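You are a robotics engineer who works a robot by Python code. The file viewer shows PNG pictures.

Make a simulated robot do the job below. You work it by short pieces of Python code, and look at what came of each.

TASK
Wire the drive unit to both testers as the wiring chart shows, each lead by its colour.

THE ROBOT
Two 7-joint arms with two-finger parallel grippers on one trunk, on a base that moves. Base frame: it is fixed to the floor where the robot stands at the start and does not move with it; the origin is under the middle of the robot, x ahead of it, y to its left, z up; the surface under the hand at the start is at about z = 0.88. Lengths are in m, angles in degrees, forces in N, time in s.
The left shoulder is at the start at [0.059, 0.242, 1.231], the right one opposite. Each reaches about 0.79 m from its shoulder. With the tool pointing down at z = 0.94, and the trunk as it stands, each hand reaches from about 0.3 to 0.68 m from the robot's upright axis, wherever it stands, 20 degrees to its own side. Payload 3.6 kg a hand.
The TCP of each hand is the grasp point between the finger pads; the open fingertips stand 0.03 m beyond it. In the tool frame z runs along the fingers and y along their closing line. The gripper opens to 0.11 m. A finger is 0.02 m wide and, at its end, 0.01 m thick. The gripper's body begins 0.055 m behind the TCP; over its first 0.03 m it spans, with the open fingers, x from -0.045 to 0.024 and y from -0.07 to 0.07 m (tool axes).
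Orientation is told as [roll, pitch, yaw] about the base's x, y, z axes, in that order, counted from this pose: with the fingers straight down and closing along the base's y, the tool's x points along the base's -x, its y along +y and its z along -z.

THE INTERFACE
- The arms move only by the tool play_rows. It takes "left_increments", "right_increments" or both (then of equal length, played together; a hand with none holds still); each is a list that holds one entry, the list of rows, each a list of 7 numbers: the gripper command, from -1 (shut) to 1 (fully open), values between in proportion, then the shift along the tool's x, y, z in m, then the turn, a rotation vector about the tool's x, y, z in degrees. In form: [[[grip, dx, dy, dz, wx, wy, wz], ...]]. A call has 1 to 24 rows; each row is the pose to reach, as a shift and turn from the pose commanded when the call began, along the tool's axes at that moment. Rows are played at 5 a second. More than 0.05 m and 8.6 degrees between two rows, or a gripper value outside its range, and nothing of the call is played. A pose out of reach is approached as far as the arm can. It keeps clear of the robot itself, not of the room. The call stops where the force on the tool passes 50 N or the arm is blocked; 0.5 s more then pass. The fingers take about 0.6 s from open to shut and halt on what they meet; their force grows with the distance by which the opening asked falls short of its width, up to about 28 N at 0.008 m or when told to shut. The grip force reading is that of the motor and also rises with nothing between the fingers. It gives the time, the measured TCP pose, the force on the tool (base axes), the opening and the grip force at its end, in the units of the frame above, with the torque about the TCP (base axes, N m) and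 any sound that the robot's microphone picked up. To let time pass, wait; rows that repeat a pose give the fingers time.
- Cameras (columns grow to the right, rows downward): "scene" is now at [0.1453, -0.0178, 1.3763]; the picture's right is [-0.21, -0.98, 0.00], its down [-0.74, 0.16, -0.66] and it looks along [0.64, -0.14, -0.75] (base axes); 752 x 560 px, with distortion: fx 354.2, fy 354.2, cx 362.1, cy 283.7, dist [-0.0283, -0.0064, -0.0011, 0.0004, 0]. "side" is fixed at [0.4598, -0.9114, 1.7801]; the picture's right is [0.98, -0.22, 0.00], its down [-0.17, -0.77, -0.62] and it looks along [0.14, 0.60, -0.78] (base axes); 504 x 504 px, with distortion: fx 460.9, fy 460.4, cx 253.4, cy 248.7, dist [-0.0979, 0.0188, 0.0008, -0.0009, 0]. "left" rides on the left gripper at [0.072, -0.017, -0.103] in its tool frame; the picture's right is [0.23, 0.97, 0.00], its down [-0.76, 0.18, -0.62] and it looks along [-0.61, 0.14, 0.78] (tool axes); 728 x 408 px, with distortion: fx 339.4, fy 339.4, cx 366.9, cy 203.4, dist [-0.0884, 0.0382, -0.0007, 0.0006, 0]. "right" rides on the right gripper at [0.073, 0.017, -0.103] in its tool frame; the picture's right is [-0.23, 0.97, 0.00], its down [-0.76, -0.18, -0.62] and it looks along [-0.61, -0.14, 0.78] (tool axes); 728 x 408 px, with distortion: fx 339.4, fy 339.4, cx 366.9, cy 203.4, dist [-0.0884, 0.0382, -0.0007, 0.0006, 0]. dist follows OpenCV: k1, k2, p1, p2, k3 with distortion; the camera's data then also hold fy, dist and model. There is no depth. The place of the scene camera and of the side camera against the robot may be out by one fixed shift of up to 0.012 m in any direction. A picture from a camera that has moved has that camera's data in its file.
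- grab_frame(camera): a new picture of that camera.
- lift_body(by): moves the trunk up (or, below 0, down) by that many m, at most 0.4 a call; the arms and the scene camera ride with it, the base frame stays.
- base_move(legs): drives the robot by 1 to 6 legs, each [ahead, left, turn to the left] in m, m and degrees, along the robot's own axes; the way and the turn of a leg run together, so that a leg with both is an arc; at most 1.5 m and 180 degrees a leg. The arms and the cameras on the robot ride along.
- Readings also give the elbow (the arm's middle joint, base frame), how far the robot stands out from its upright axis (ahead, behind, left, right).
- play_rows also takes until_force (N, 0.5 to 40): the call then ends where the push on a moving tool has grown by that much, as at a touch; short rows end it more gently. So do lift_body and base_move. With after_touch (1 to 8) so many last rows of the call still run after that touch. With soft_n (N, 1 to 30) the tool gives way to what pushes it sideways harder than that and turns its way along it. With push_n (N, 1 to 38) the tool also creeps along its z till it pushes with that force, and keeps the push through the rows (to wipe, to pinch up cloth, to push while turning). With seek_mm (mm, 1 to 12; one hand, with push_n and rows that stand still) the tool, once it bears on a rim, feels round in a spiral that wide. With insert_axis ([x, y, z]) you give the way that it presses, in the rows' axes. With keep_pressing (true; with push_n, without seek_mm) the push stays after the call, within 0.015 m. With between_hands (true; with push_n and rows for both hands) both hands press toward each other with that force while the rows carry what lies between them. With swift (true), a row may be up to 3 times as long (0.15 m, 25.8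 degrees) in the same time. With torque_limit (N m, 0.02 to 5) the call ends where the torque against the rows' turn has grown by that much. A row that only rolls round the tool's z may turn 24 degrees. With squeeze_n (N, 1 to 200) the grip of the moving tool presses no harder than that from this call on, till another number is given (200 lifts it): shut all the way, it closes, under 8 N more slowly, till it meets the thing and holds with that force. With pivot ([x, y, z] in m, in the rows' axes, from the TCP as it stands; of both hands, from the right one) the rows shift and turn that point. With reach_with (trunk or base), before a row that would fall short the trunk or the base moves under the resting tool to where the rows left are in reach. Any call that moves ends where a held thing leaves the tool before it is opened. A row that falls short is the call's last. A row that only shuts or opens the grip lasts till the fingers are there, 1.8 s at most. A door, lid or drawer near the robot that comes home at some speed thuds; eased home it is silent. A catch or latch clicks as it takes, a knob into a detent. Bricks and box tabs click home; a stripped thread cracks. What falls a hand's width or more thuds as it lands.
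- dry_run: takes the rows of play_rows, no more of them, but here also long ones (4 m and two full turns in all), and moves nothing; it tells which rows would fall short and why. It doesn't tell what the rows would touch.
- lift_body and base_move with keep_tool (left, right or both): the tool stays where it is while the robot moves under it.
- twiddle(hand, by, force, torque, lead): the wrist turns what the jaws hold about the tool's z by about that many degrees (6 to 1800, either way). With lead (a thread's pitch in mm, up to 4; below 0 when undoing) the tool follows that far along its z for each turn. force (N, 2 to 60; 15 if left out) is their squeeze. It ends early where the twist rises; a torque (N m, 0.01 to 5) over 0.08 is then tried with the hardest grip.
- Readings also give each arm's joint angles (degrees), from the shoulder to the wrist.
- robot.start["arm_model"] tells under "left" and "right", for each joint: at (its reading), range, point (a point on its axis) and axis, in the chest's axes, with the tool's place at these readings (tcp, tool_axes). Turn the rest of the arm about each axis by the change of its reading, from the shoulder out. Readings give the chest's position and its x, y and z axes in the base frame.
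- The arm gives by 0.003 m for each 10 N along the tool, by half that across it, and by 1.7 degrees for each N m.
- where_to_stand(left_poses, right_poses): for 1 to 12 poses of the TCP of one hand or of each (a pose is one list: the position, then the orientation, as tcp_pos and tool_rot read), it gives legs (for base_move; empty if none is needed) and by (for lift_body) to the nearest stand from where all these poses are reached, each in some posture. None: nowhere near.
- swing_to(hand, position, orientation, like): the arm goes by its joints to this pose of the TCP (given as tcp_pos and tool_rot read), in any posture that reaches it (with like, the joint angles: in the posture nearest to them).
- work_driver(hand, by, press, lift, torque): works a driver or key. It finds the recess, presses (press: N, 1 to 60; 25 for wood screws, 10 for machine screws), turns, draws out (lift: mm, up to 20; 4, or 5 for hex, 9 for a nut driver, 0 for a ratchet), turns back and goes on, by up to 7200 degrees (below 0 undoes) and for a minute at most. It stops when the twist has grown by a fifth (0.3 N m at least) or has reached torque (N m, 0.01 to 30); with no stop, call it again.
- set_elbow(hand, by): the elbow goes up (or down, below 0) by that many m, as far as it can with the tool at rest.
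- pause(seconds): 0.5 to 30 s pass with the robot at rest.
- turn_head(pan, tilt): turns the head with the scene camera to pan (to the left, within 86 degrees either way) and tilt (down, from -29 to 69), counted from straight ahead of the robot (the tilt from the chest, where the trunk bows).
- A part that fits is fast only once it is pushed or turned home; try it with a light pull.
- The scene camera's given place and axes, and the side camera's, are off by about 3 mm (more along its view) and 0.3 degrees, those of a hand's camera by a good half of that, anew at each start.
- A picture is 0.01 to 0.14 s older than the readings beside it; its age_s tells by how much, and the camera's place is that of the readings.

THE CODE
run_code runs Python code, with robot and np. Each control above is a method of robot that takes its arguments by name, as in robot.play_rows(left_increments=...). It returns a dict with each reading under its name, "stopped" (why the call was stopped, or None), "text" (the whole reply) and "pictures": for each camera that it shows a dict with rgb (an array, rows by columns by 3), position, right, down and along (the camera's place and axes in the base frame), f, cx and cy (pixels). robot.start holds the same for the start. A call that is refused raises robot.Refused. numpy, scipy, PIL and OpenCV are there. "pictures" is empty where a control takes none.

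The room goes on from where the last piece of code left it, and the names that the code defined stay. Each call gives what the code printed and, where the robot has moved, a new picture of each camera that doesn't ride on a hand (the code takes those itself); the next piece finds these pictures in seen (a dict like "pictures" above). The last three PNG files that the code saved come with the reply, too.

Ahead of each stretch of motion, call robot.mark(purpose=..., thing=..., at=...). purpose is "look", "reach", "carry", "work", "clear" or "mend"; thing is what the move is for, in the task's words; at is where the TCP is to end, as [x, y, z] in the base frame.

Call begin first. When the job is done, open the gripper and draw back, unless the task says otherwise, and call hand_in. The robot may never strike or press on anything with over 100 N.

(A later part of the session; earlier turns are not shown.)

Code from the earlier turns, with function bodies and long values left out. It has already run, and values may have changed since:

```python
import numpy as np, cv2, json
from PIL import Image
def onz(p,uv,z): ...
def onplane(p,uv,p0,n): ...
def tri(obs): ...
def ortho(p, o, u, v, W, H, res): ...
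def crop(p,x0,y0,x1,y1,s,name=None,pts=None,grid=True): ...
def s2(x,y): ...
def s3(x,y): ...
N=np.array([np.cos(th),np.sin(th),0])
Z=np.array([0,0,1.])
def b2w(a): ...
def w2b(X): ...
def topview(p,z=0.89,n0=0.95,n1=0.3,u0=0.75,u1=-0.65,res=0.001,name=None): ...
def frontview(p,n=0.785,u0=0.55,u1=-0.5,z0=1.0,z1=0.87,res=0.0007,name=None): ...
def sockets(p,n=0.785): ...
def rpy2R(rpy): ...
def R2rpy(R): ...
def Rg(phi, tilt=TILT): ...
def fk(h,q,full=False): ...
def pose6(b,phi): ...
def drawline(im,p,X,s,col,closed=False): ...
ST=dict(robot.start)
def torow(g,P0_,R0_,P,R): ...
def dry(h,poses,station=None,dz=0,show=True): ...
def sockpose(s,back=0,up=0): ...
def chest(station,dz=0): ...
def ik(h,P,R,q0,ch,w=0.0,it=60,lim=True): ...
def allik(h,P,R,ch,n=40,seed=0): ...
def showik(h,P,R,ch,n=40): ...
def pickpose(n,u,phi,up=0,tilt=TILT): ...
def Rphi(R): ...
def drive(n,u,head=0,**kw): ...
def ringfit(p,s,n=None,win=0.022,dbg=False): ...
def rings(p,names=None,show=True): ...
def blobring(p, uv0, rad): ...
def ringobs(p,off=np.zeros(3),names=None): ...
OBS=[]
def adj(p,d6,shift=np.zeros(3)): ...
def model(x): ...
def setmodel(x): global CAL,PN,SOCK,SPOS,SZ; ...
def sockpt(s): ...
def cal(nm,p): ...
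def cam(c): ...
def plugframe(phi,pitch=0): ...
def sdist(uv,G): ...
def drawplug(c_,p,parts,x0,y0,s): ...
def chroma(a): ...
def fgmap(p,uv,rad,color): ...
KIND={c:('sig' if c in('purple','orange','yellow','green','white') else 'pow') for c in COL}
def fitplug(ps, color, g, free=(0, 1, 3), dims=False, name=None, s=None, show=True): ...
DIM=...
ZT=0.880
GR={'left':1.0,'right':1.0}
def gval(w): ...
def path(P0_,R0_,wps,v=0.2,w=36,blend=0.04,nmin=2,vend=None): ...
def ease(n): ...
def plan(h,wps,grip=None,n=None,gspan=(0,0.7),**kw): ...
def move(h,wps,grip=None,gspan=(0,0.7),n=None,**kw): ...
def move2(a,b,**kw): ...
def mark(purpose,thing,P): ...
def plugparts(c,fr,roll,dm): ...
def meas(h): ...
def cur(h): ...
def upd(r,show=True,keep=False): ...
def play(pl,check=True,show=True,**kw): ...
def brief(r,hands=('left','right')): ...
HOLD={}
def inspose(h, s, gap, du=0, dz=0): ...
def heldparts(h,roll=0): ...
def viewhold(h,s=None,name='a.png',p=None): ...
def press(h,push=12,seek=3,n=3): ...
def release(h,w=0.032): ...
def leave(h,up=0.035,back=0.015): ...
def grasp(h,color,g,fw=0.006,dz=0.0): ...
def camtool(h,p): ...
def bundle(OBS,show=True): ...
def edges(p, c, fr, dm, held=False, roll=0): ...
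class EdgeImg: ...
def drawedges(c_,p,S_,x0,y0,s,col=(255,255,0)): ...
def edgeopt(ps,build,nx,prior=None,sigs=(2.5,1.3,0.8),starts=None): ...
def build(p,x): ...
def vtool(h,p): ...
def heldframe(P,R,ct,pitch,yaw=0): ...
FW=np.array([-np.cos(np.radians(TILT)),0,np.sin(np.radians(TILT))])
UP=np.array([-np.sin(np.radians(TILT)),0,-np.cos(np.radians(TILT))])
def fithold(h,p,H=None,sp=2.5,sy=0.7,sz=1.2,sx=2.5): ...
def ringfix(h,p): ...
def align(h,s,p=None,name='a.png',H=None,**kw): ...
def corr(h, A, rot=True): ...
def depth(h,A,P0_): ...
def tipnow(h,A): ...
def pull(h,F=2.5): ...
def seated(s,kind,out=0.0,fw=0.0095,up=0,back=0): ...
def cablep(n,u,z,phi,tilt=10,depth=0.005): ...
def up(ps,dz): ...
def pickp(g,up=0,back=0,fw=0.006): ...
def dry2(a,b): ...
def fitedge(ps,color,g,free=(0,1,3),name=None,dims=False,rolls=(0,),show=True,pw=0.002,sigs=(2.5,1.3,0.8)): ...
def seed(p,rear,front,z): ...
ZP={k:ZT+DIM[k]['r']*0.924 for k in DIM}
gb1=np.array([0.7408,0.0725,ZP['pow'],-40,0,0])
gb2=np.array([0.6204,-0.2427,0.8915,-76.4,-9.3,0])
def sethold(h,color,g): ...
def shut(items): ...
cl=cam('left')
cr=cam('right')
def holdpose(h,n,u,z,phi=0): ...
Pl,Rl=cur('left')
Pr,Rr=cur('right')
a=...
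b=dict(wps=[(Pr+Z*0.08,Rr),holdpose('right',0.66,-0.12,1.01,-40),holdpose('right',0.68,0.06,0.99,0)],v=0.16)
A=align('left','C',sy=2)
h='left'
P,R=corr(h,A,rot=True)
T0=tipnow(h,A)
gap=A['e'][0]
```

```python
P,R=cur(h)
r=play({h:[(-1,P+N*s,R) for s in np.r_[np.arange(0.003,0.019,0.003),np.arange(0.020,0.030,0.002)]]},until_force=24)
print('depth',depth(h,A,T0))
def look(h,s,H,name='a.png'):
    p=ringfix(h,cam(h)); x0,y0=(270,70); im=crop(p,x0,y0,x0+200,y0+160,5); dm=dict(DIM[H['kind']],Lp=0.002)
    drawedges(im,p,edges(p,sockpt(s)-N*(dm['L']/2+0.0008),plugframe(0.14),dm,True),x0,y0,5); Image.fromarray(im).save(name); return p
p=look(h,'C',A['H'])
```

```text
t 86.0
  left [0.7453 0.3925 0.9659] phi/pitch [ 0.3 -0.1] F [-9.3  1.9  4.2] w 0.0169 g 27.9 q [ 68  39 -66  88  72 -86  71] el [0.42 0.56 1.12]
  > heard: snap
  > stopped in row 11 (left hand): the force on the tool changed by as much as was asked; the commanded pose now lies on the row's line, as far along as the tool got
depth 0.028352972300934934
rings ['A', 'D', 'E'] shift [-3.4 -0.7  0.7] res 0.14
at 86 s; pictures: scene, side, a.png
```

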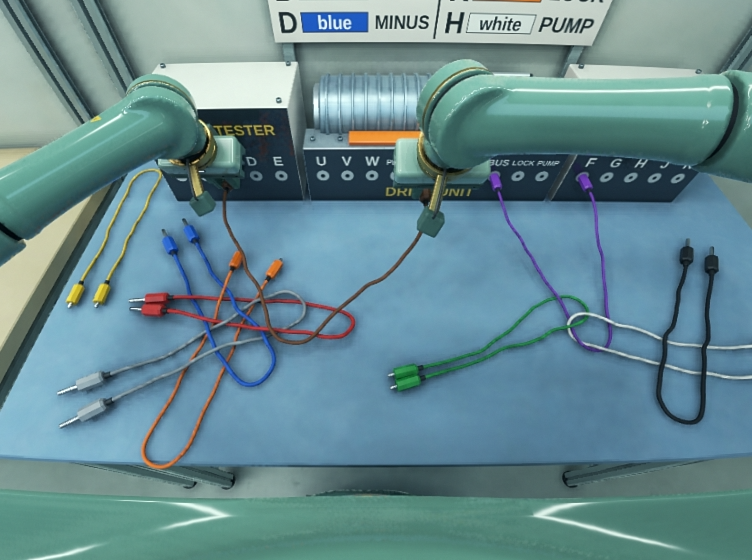

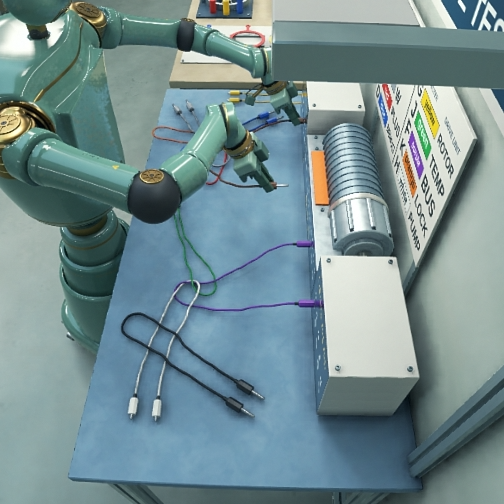

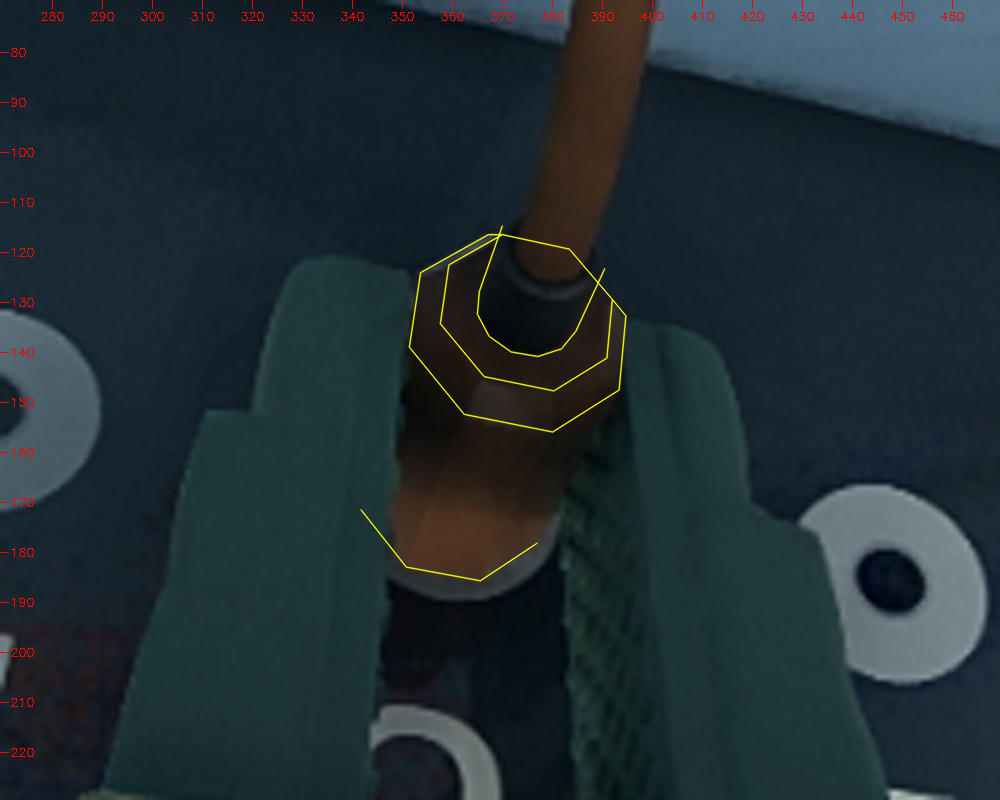

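```python
def pull(h,F=2.5):
    P,R=meas(h); f0=np.array(ST[h+'_ft_force'])@N; s0=max(0,-f0)/3000
    rows=[(GR[h],P-N*(s0+0.0006*(i+1)),R) for i in range(6)]
    r=play({h:rows},check=False,until_force=F,show=False); f=w2b(r[h+'_ft_force'])
    mv=(meas(h)[0]-P)@N; print('pull: stopped' if r['stopped'] else 'pull: ran out','moved %.1f mm'%(mv*1000),np.round(f,1),[l for l in r['text'].split('\n') if 'heard' in l])
    return mv>-0.003 and (bool(r['stopped']) or f[0]>1.5)
mark('work','brown plug in C, light pull',meas('left')[0])
assert pull('left')
mark('clear','brown plug in C',leave('left')[0]); release('left',0.034)
a=dict(wps=[leave('left',0.05,0.025),(b2w([0.56,0.52,1.10]),Rg(-10))],grip=gval(0.036),v=0.2)
b=dict(wps=[holdpose('right',0.685,0.17,0.975),inspose('right','U',0.02,dz=0.003),inspose('right','U',0.007)],v=0.1)
dry2(a,b)
mark('carry','brown lead to U',b['wps'][-1][0])
move2(a,b)
A=align('right','U')
```

```text
pull: stopped moved -0.3 mm [-2.5  2.4  1.5] []
11 every row is in reach
t 91.1
  left [0.5605 0.5186 1.098 ] phi/pitch [-9.8  0.5] F [-0.5 -0.3 -0.1] w 0.0361 g 0.0 q [ 68  87 -54 128 102 -84  57] el [0.23 0.7  1.23]
  right [0.7069 0.2289 0.9629] phi/pitch [-0.2  0. ] F [ 0.3  0.6 -0.5] w 0.0169 g 27.8 q [ 87  -6 -96  64  80 -86 103] el [ 0.49 -0.03  1.18]
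rings ['D', 'E', 'W', 'PLUS', 'MINUS', 'ROTOR'] shift [-0.4 -2.1 -1.3] res 0.16
held: fwd 0.0093 up -0.0239 lat -0.0001 pitch 3.9 yaw -0.2 score 0.85
socket - tip [gap,u,z] mm [ 7.8 -0.7 -0.9] plug yaw/pitch [-0.4  3.7]
at 91 s; pictures: scene, side, a.png
```

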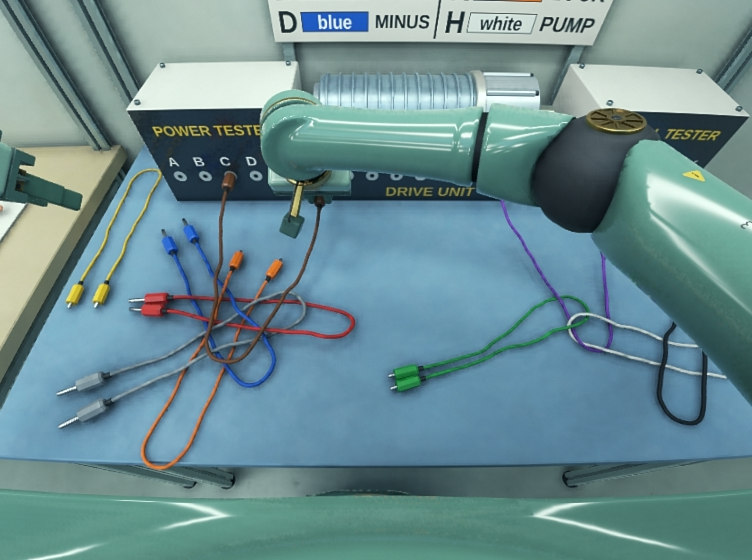

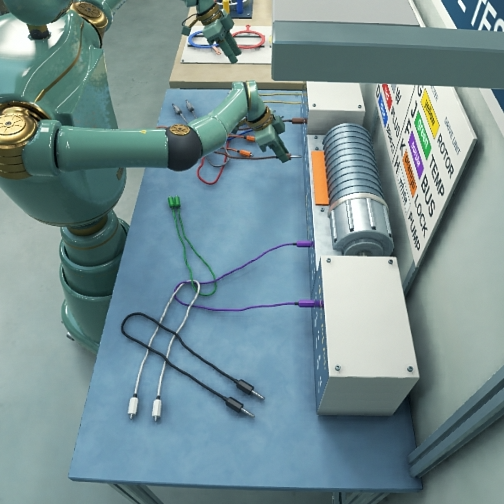

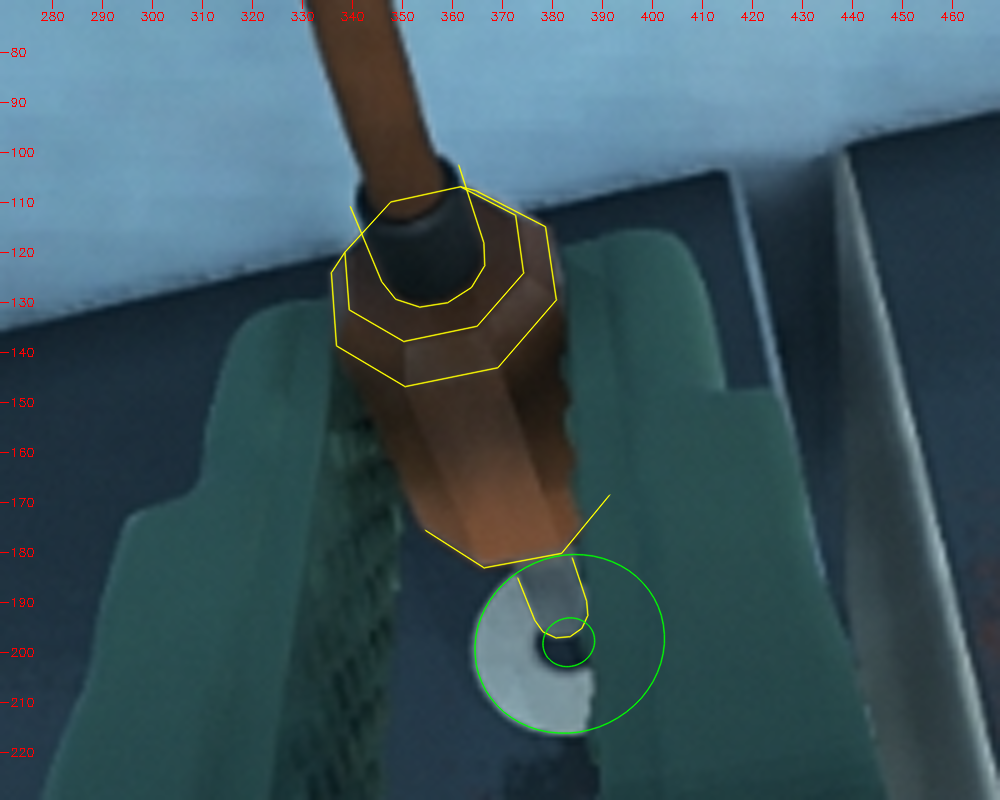

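```python
def pull(h,F=3.0):
    P,R=meas(h); f0=np.array(ST[h+'_ft_force'])@N; s=(max(0,-f0)+F)/2400
    r=play({h:[(GR[h],P-N*s*k,R) for k in(0.5,0.85,1,1)]},check=False,show=False); f=w2b(r[h+'_ft_force'])
    mv=(meas(h)[0]-P)@N; print('pull: moved %.1f mm'%(mv*1000),'F',np.round(f,1),[l for l in r['text'].split('\n') if 'heard' in l])
    return mv>-0.003 and f[0]>1.0
def insert(h,s,A,F=None,rot=True,name='a.png'):
    H=A['H']; Lp=DIM[H['kind']]['Lp']; F=F or (24 if H['kind']=='pow' else 20)
    P,R=corr(h,A,rot); T0=tipnow(h,A); gap=A['e'][0]; home=gap+Lp-0.001
    mark('work','%s plug into %s'%(H['color'],s),P+N*home)
    st=np.r_[0.0015,np.arange(0.004,home,0.003)]; st=np.r_[st,st[-1]+np.arange(1,8)*0.002]
    r=play({h:[(-1,P+N*x,R) for x in st]},until_force=F)
    d=depth(h,A,T0); print('depth %.1f mm'%(d*1000)); snap='snap' in r['text']
    ok=False
    if snap and d>Lp-0.006:
        mark('work','%s plug in %s, light pull'%(H['color'],s),meas(h)[0]); ok=pull(h)
    look(h,s,H,name); print('OK' if ok else 'NOT OK'); return ok
ok=insert('right','U',A)
```

```text
t 95.8
  right [0.7498 0.2259 0.967 ] phi/pitch [ 0.4 -4.5] F [-9.1 -3.5  3.9] w 0.0169 g 28.0 q [ 86 -14 -91  40  84 -82  83] el [0.48 0.01 1.17]
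  > heard: snap
  > stopped in row 20 (right hand): the force on the tool changed by as much as was asked; the commanded pose now lies on the row's line, as far along as the tool got
depth 33.3 mm
pull: moved 0.1 mm F [4.6 3.1 2.3] []
rings ['D', 'E', 'W', 'PLUS', 'MINUS'] shift [-1.  -0.6 -0.5] res 0.13
OK
at 97 s; pictures: scene, side, a.png
```

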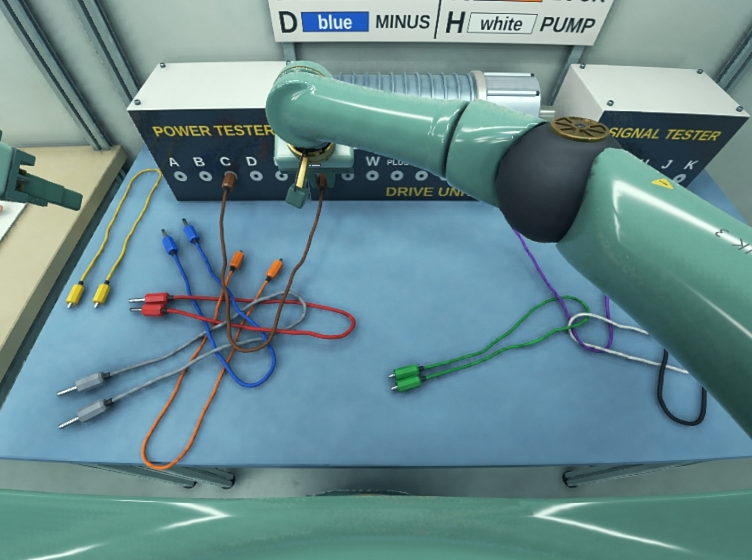

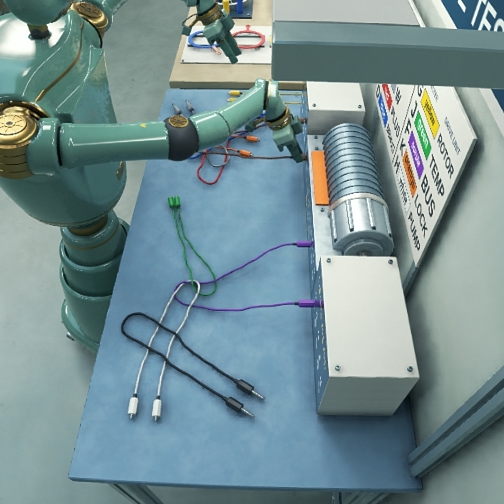

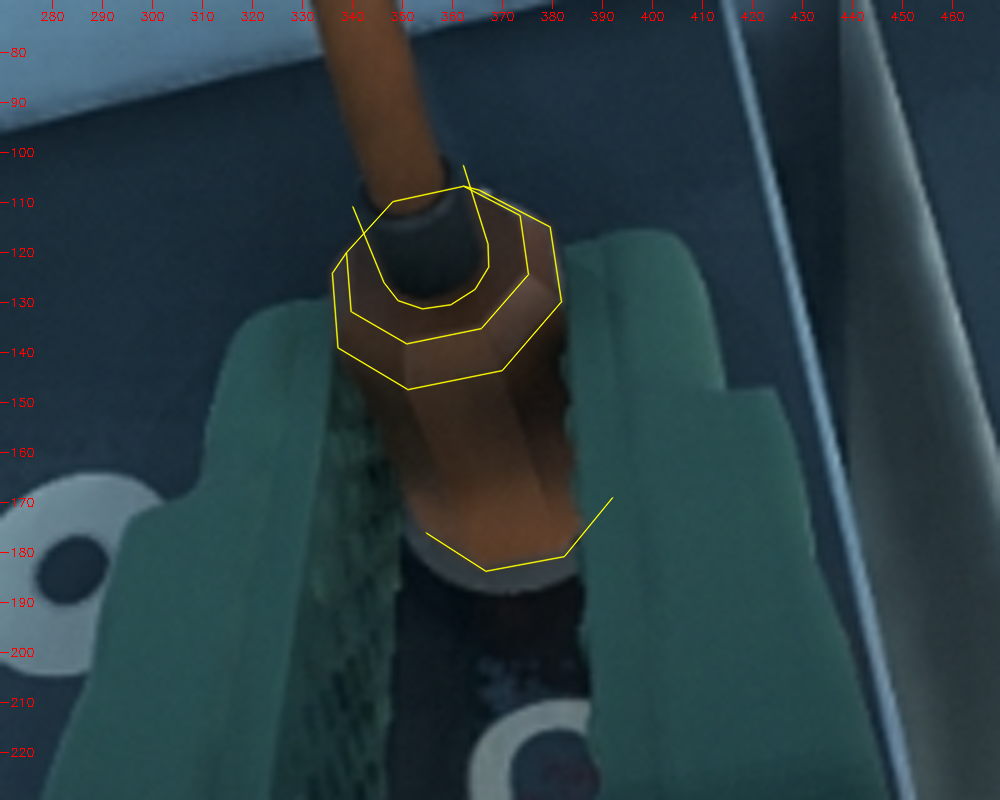

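```python
mark('clear','brown plug in U',leave('right')[0]); release('right',0.034)
a=dict(wps=[(b2w([0.53,0.38,1.08]),Rg(-15)),(b2w([0.56,0.03,1.03]),Rg(-33))],v=0.2)
b=dict(wps=[leave('right',0.05,0.025),(b2w([0.60,0.0,1.08]),Rg(-10)),(b2w([0.54,-0.26,1.05]),Rg(-25))],grip=gval(0.036),v=0.22)
dry2(a,b)
mark('reach',"black lead's plugs",b2w([0.56,-0.34,1.03]))
move2(a,b); drive(0.13,-0.22)
Sn=cam('scene'); cl=cam('left'); cr=cam('right'); Dn=cam('side')
topview(Sn,z=0.886,n0=0.82,name='b.png'); crop(cl,0,0,728,408,2,'a.png');
```

```text
15 every row is in reach
t 101.6
  left [0.5619 0.0314 1.0304] phi/pitch [-32.6   0.4] F [ 0.5 -0.1  0. ] w 0.0361 g 0.2 q [  77    0  -78  101   81 -110   96] el [0.48 0.36 1.13]
  right [ 0.5389 -0.2601  1.0464] phi/pitch [-25.    0.7] F [-0.1  0.6 -0.7] w 0.0351 g 0.0 q [ 96  88 -94 133  85 -92 102] el [ 0.23 -0.4   1.23]
t 104.7
  left [ 0.5599 -0.3405  1.0299] phi/pitch [-32.6   0.4] F [ 0.1  0.8 -0.4] w 0.0361 g 0.0 q [  77    0  -78  101   81 -110   96] el [ 0.48 -0.01  1.13]
  right [ 0.5367 -0.6315  1.0467] phi/pitch [-25.    0.7] F [ 0.1  0.3 -0.4] w 0.0351 g 0.0 q [ 96  88 -94 133  85 -92 102] el [ 0.22 -0.77  1.23]
  base [ 0.1241 -0.2185] -0.1
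at 105 s; pictures: scene, side, b.png, a.png
```

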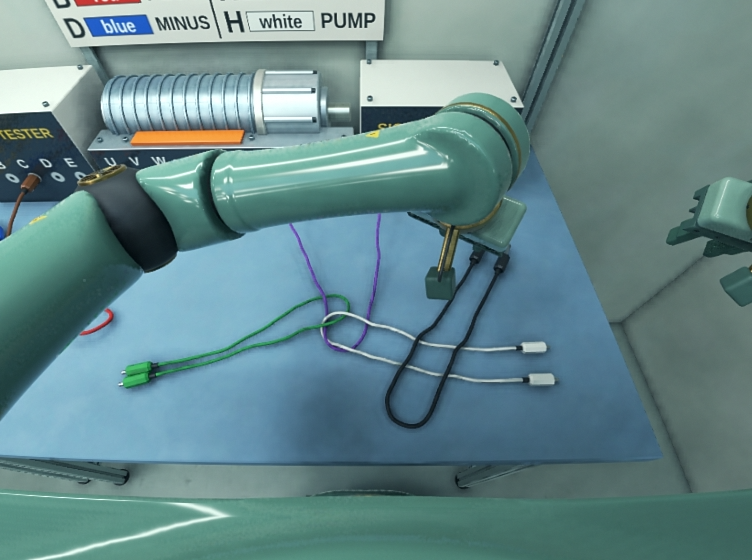

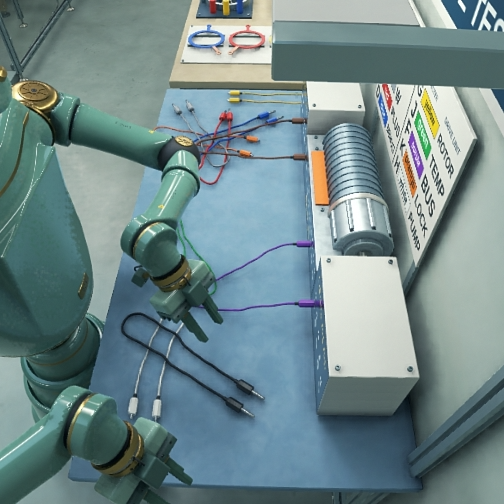

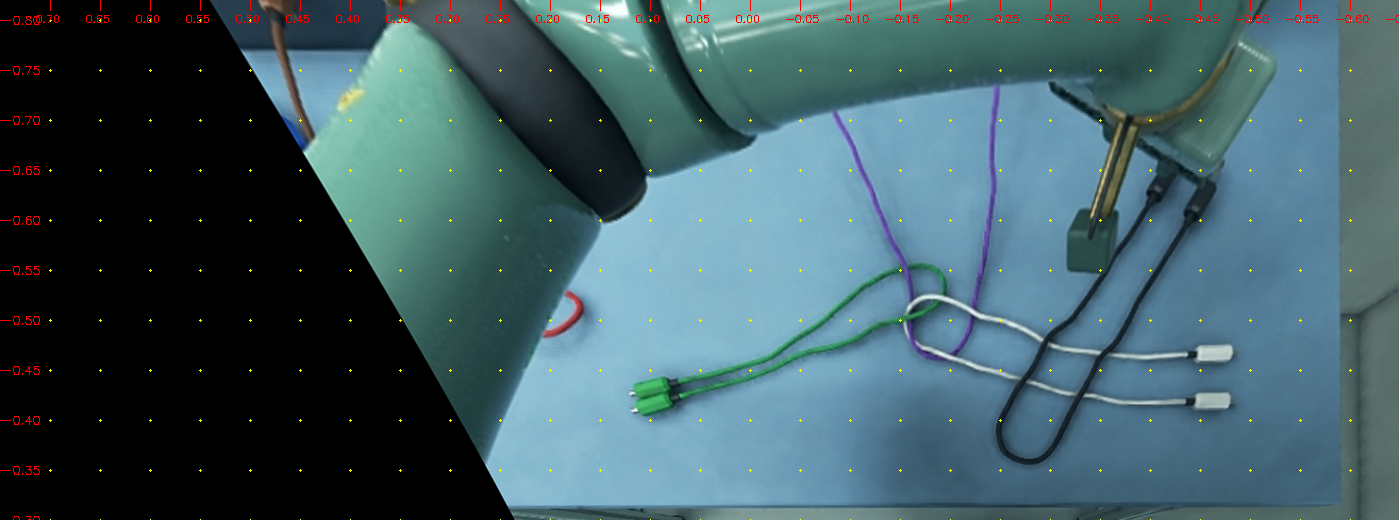

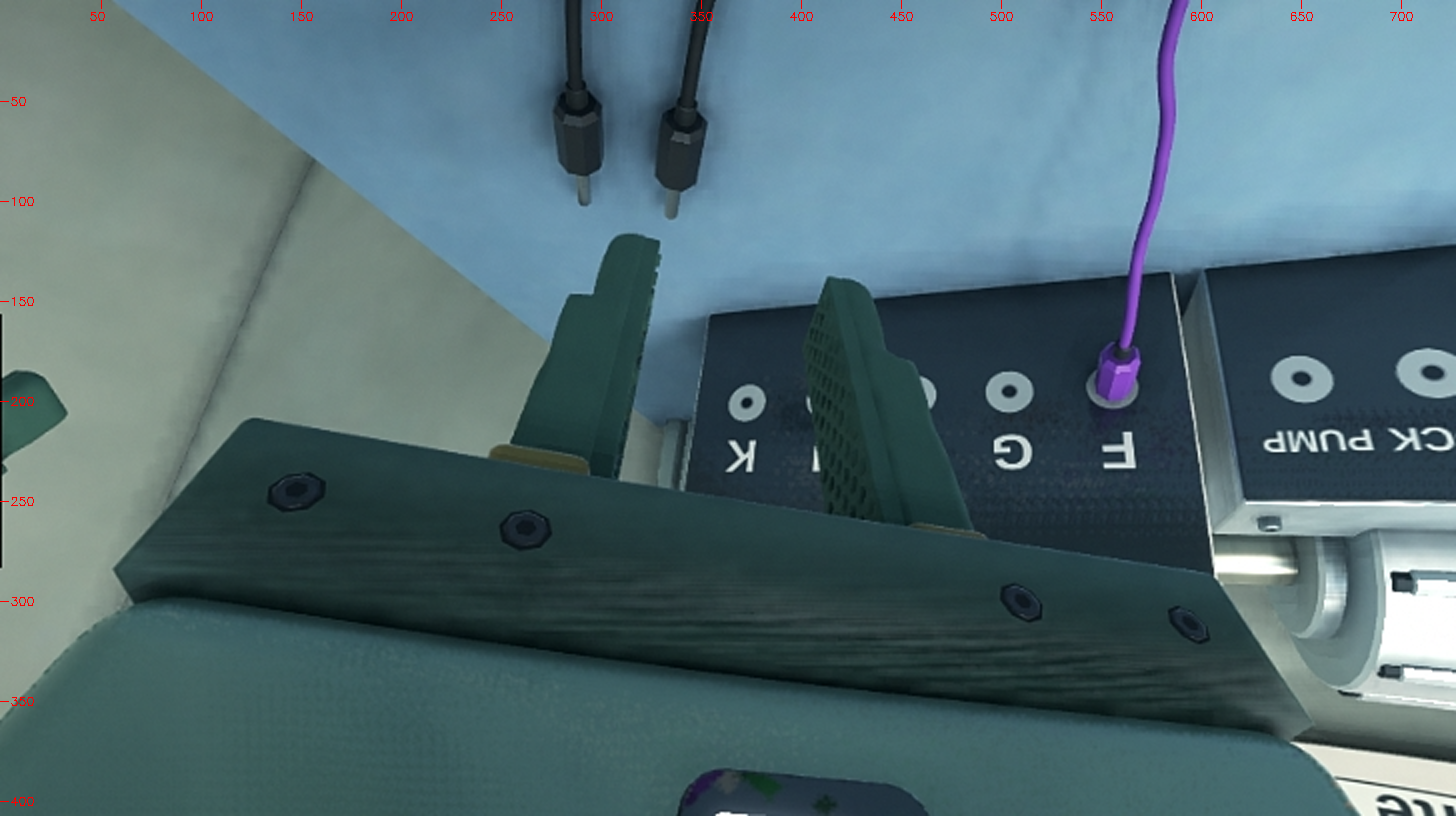

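```python
def rawof(p):
    while 'raw' in p: p=p['raw']
    return p
def addobs(h,p):
    o=ringobs(p)
    if len(o)>=2: OBS.append((h,rawof(p),o))
OBS=[(n,rawof(p),o) for n,p,o in OBS]
addobs('left',cl); addobs('right',cr); addobs('right',A['p']); addobs('scene',Sn)
X=bundle(OBS); setmodel(X)
cl=cal('left',rawof(cl)); Sn=cal('scene',rawof(Sn))
def seedfit(ps,color,rear,tip,free=(0,1,3,5),**kw):
    k=KIND[color]; a_,b_,ph=seed(ps[0],rear,tip,ZP[k]); d=(b_-a_)/np.linalg.norm(b_-a_)
    g_=np.r_[b_-d*(DIM[k]['Lp']+DIM[k]['L']/2),ph,0,0]; print('seed',np.round(g_,4))
    return fitedge(ps,color,g_,free=free,**kw)
gk1,i1=seedfit([cl],'black',(343,53),(335,108)); gk2,i2=seedfit([cl],'black',(287,44),(292,102))
Image.fromarray(np.hstack([i1,i2])).save('a.png')
```

```text
right 5 rms 0.05 [ 0.1 -0.  -0.1] [-0.   -0.02 -0.  ]
right 8 rms 0.05 [ 0.4  0.1 -0.3] [ 0.03  0.03 -0.01]
left 9 rms 0.04 [ 0.   0.1 -0.3] [0.01 0.06 0.03]
left 12 rms 0.05 [-0.   0.2  0.1] [0.04 0.03 0.08]
scene 20 rms 0.05 [ 0.1  0.2 -0.2] [ 0.04  0.   -0.  ]
scene 20 rms 0.06 [ 0.  -0.   0.5] [-0.02  0.02  0.  ]
scene 17 rms 0.07 [-0.1 -0.  -0.3] [ 0.01 -0.02  0.01]
right 2 rms 0.02 [ 0.1  0.5 -0.4] [ 0.07 -0.02  0.02]
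right 6 rms 0.07 [ 0.1 -0.4  1.3] [-0.02 -0.01  0.03]
right 5 rms 0.09 [ 0.4  0.7 -0.1] [ 0.05 -0.07 -0.01]
left 2 rms 0.06 [-0.4 -0.3  0.4] [-0.04  0.04  0.01]
left 4 rms 0.07 [ 0.5 -0.1 -0.3] [ 0.   -0.03 -0.08]
left 3 rms 0.03 [-0.   0.  -0.3] [-0.   -0.02 -0.03]
right 6 rms 0.05 [-0.9 -0.7  0.4] [-0.06  0.11  0.01]
panel [ 0.7772 -0.002   0.9416  0.0287  0.044   0.046   0.3651  0.3652] 
 sd [0.0007 0.001  0.0011 0.0008 0.0001 0.0001 0.0004 0.0004]
L [ 0.0002  0.0002 -0.0022  0.0003  0.0031  0.0005] 
R [0.0005 0.0009 0.0048 0.0019 0.0006 0.0015] 
S [0.0002 0.0021 0.0002 0.0024 0.0001 0.0011] [-0.0031  0.0054 -0.0035] rms 0.35107989781172283
seed [  0.637   -0.4106   0.8888 -31.3007   0.       0.    ]
black edge [  0.6373  -0.411    0.8888 -31.3933   0.       4.1202] score 1.13 
seed [  0.6183  -0.4482   0.8888 -29.7958   0.       0.    ]
black edge [  0.6181  -0.4478   0.8888 -30.1273   0.       0.4277] score 1.12
at 105 s; pictures: a.png
```

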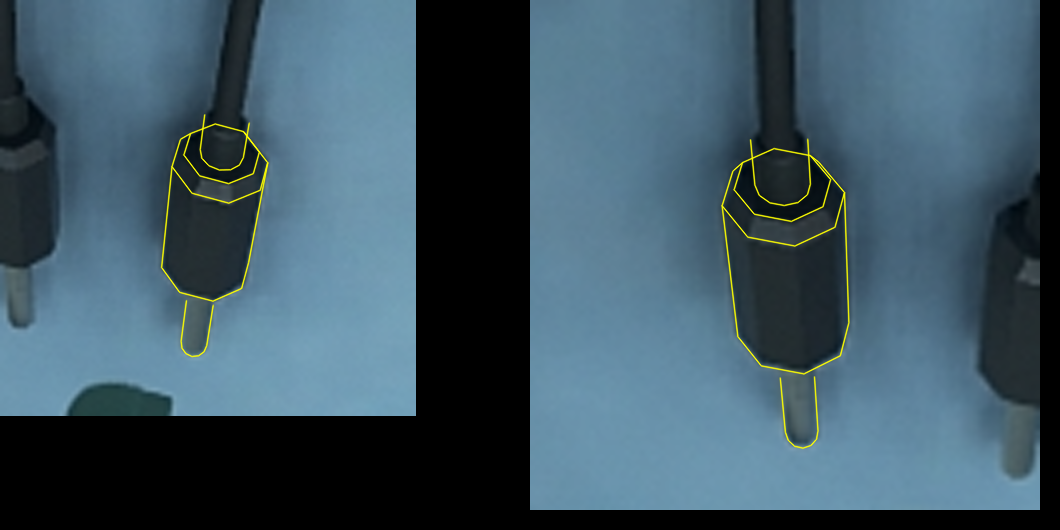

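```python
OP={'pow':gval(0.032),'sig':gval(0.029)}
def descend(h,color,g,via=(),op=None,v=0.14):
    r=move(h,list(via)+[pickp(g,0.03,0.008),pickp(g,0.006)],grip=op or OP[KIND[color]],v=v,blend=0.015,show=False)
    r=move(h,[pickp(g)],n=2,until_force=5,show=False)
    if r['stopped']: brief(r,[h]); 
    return r
mark('reach',"black lead's plug",pickp(gk1)[0])
r=descend('left','black',gk1); shut([('left','black',gk1)])
Pl,Rl=cur('left')
a=dict(wps=[(Pl+Z*0.06,Rl),holdpose('left',0.64,-0.22,1.02,-20)],v=0.16)
b=dict(wps=[(b2w([0.55,-0.56,1.03]),Rg(-28)),pickp(gk2,0.06,0.03)],v=0.16,grip=OP['pow'])
dry2(a,b)
mark('reach',"black lead's second plug",pickp(gk2)[0])
move2(a,b)
cr=cam('right'); crop(cr,0,0,728,408,2,'a.png');
```

```text
t 108.4
  left [ 0.6276 -0.4051  0.9122] phi/pitch [-31.6  -0.2] F [-0.3  0.7  0.6] w 0.0169 g 27.9 q [ 68 -14 -82  63  60 -81  71] el [ 0.45 -0.08  1.09]
left hold fwd/up 0.0115 -0.0234
10 every row is in reach
t 110.9
  left [ 0.6304 -0.2174  1.0436] phi/pitch [-19.9  -0.1] F [-0.6 -0.6  0.2] w 0.0168 g 27.8 q [  77   18  -72  106   84 -111   95] el [0.48 0.09 1.14]
  right [ 0.5797 -0.4249  0.9714] phi/pitch [-30.    0.2] F [ 0.1 -0.1  0.2] w 0.0326 g 0.1 q [  89   42 -101  123   86 -112  151] el [ 0.43 -0.65  1.2 ]
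at 111 s; pictures: scene, side, a.png
```

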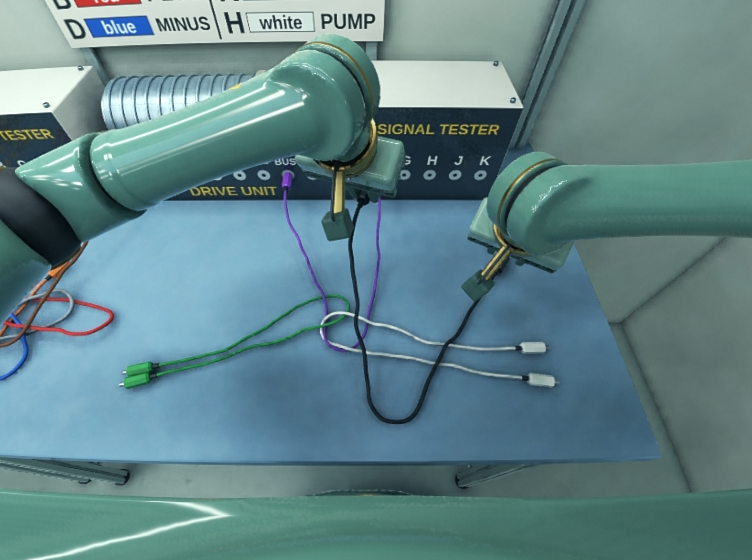

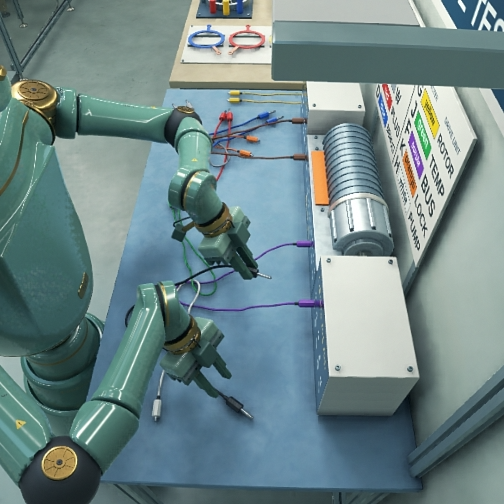

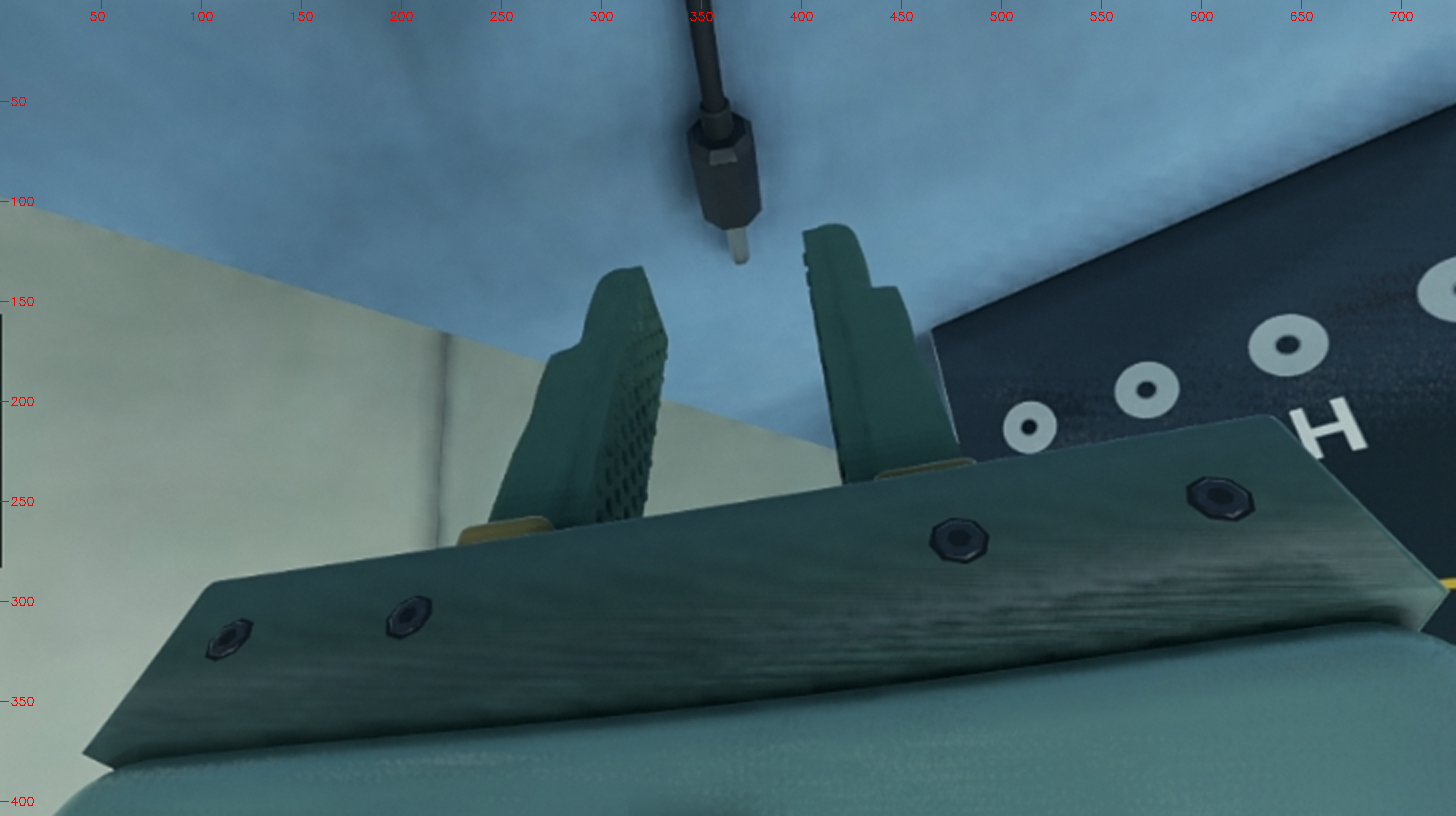

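```python
gk2,i2=seedfit([cr],'black',(355,52),(370,131),name='b.png')
r=descend('right','black',gk2,v=0.1); shut([('right','black',gk2)])
Pr,Rr=cur('right')
a=dict(wps=[holdpose('left',0.65,-0.17,1.12,-10),holdpose('left',0.66,0.06,1.17,0)],v=0.18)
b=dict(wps=[(Pr+Z*0.10,Rr),holdpose('right',0.65,-0.40,1.13,-12),holdpose('right',0.66,-0.23,1.17,0)],v=0.18)
dry2(a,b)
mark('carry','black lead to A and V',b2w([0.65,0.45,1.19]))
move2(a,b)
```

```text
seed [  0.6178  -0.4494   0.8888 -34.7804   0.       0.    ]
black edge [  0.6176  -0.4485   0.8888 -35.205    0.       4.8134] score 0.99 
t 114.2
  right [ 0.6085 -0.4425  0.914 ] phi/pitch [-35.2  -0.3] F [0.5 1.2 0.8] w 0.0173 g 28.3 q [  82   41 -102  112   76 -104  147] el [ 0.43 -0.65  1.16]
right hold fwd/up 0.0111 -0.0252
14 every row is in reach
t 118.1
  left [0.647  0.0614 1.1933] phi/pitch [0.3 0.1] F [-0.1 -0.2 -0.6] w 0.0168 g 28.0 q [  92   54  -59  111  114 -122   92] el [0.39 0.26 1.23]
  right [ 0.6478 -0.2287  1.1945] phi/pitch [0.  0.1] F [ 0.1  0.8 -0.8] w 0.0173 g 28.0 q [ 111   13  -84   93  113 -114  117] el [ 0.49 -0.51  1.31]
at 118 s; pictures: scene, side, b.png
```

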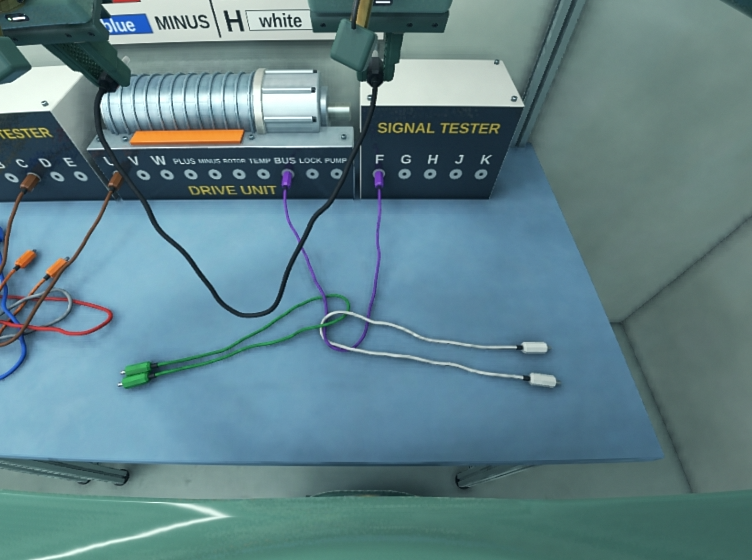

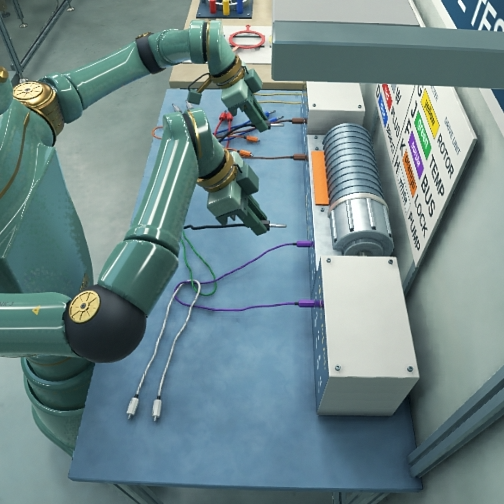

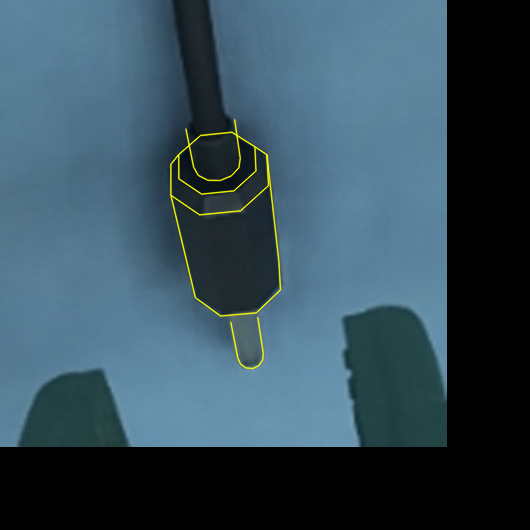

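```python
drive(0.132,0.16)
a=dict(wps=[holdpose('left',0.69,0.48,1.02),inspose('left','A',0.025,dz=0.006),inspose('left','A',0.007)],v=0.14)
b=dict(wps=[holdpose('right',0.69,0.175,1.02),inspose('right','V',0.025,dz=0.006),inspose('right','V',0.007)],v=0.14)
dry2(a,b)
mark('carry','black lead to A and V',a['wps'][-1][0])
move2(a,b)
Al=align('left','A',name='a.png'); Ar=align('right','V',name='b.png')
```

```text
t 121.0
  left [0.6527 0.4411 1.1932] phi/pitch [0.4 0.1] F [-0.4 -0.6 -0.6] w 0.0168 g 27.4 q [  92   55  -59  111  114 -122   92] el [0.4  0.64 1.23]
  right [0.6547 0.1507 1.1949] phi/pitch [0.1 0.2] F [-0.1  0.4  0.4] w 0.0173 g 27.9 q [ 111   13  -84   93  113 -114  117] el [ 0.49 -0.13  1.31]
  base [0.1351 0.1572] -0.1
11 every row is in reach
t 123.8
  left [0.7098 0.4851 0.9647] phi/pitch [-0.1 -0.1] F [ 1.  -0.  -0.5] w 0.0168 g 27.6 q [ 60  53 -58  97  75 -83  63] el [0.37 0.64 1.12]
  right [0.7113 0.1823 0.9665] phi/pitch [0.2 0.2] F [-0.8  0.2 -0.8] w 0.017 g 28.0 q [ 85   5 -93  76  77 -90 104] el [ 0.5  -0.08  1.17]
rings ['B', 'D'] shift [ 0.2 -0.   0.1] res 0.01
held: fwd 0.0130 up -0.0241 lat -0.0001 pitch 0.3 yaw 0.3 score 0.79
socket - tip [gap,u,z] mm [ 8.2  0.5 -0.7] plug yaw/pitch [-0.   0.3]
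rings ['E', 'PLUS', 'MINUS', 'ROTOR', 'TEMP'] shift [-0.8  1.4 -0.4] res 0.15
held: fwd 0.0108 up -0.0255 lat -0.0003 pitch 1.7 yaw -0.4 score 0.73
socket - tip [gap,u,z] mm [ 2.6  0.5 -0.2] plug yaw/pitch [-0.3  1.8]
at 124 s; pictures: scene, side, a.png, b.png
```

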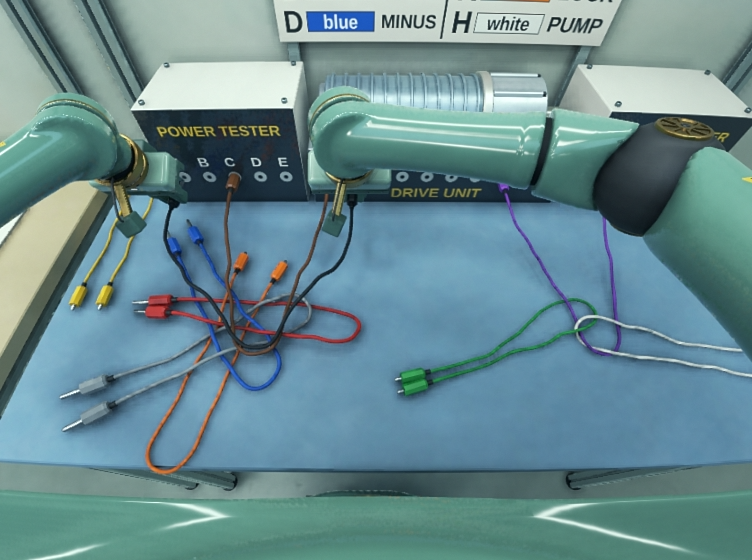

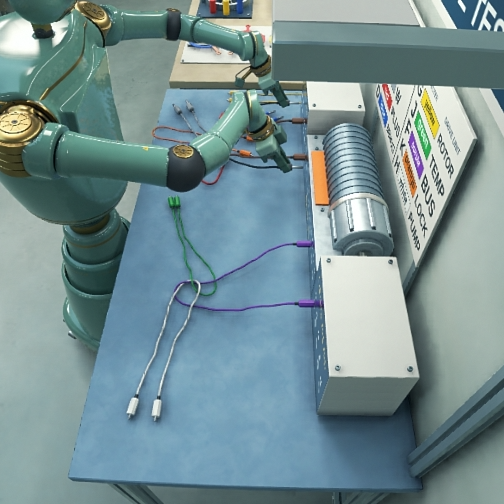

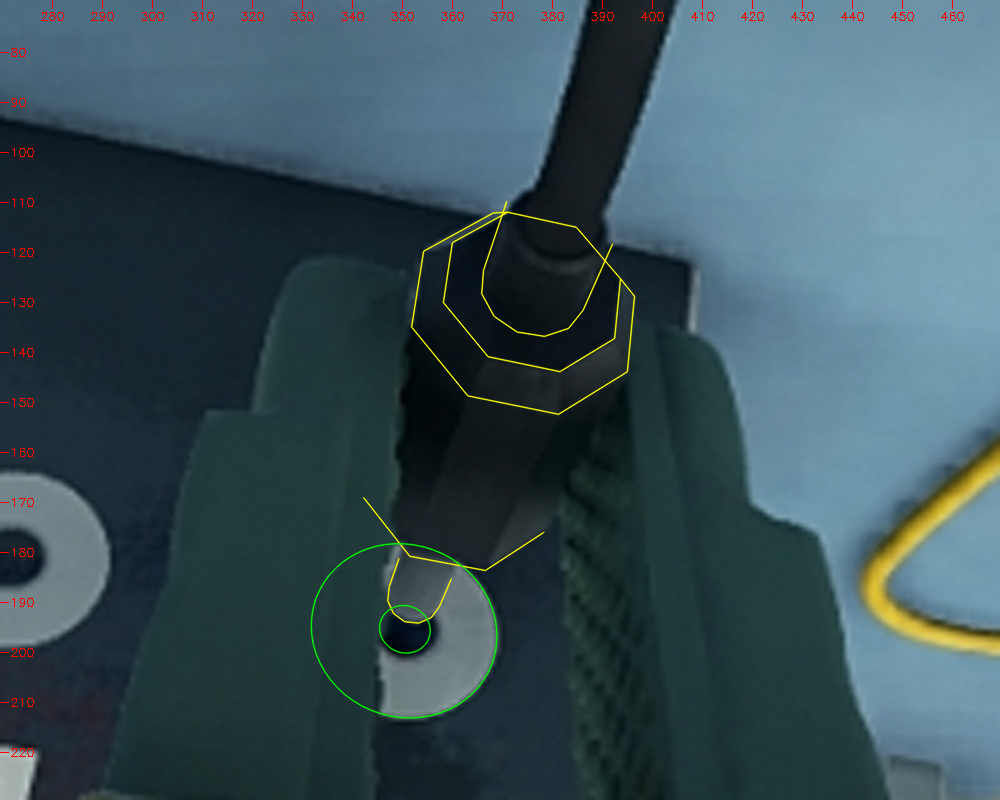

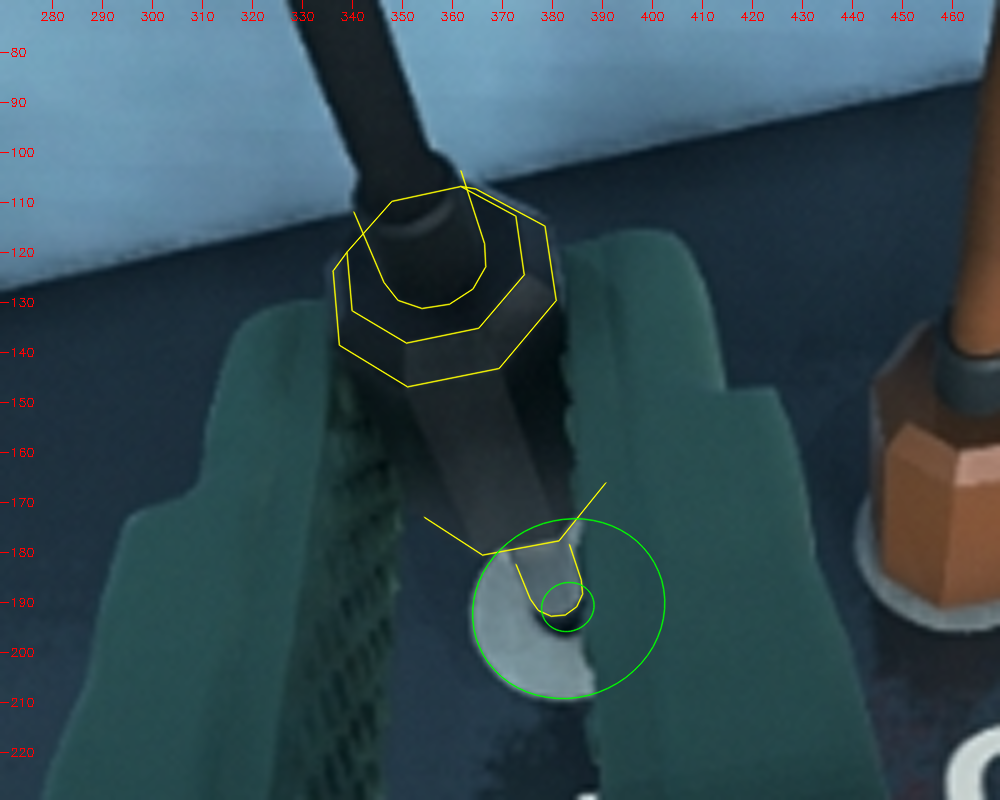

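```python
okl=insert('left','A',Al,name='a.png')
if okl:
    mark('clear','black plug in A',meas('left')[0]); release('left',0.029)
    Ar=align('right','V',name='c.png')
    okr=insert('right','V',Ar,name='b.png')
```

```text
t 128.2
  left [0.7496 0.4853 0.9656] phi/pitch [ 0.1 -1.1] F [-8.7  0.1  2.8] w 0.0168 g 28.0 q [ 64  47 -58  85  76 -84  57] el [0.39 0.61 1.12]
  > heard: snap
  > stopped in row 20 (left hand): the force on the tool changed by as much as was asked; the commanded pose now lies on the row's line, as far along as the tool got
depth 31.2 mm
pull: moved -0.3 mm F [ 3.5 -0.9  0.5] []
rings ['B'] shift [-0.4 -0.3 -0.7] res 0.02
OK
rings ['E', 'PLUS', 'MINUS', 'ROTOR', 'TEMP'] shift [-0.8  1.5 -0.4] res 0.16
held: fwd 0.0108 up -0.0255 lat -0.0003 pitch 1.7 yaw -0.4 score 0.72
socket - tip [gap,u,z] mm [ 2.7  0.4 -0.4] plug yaw/pitch [-0.2  1.8]
t 133.7
  right [0.7497 0.1822 0.9669] phi/pitch [ 0.5 -2.7] F [-22.5  -3.8  -4.4] w 0.017 g 28.1 q [ 85   0 -90  60  80 -86  90] el [ 0.5  -0.05  1.17]
  > heard: snap
depth 33.7 mm
pull: moved -1.0 mm F [ 5.6  1.2 -3.1] []
rings ['E', 'PLUS', 'MINUS', 'ROTOR'] shift [-0.   1.1  1.6] res 0.13
OK
at 135 s; pictures: scene, side, a.png, c.png, b.png
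```

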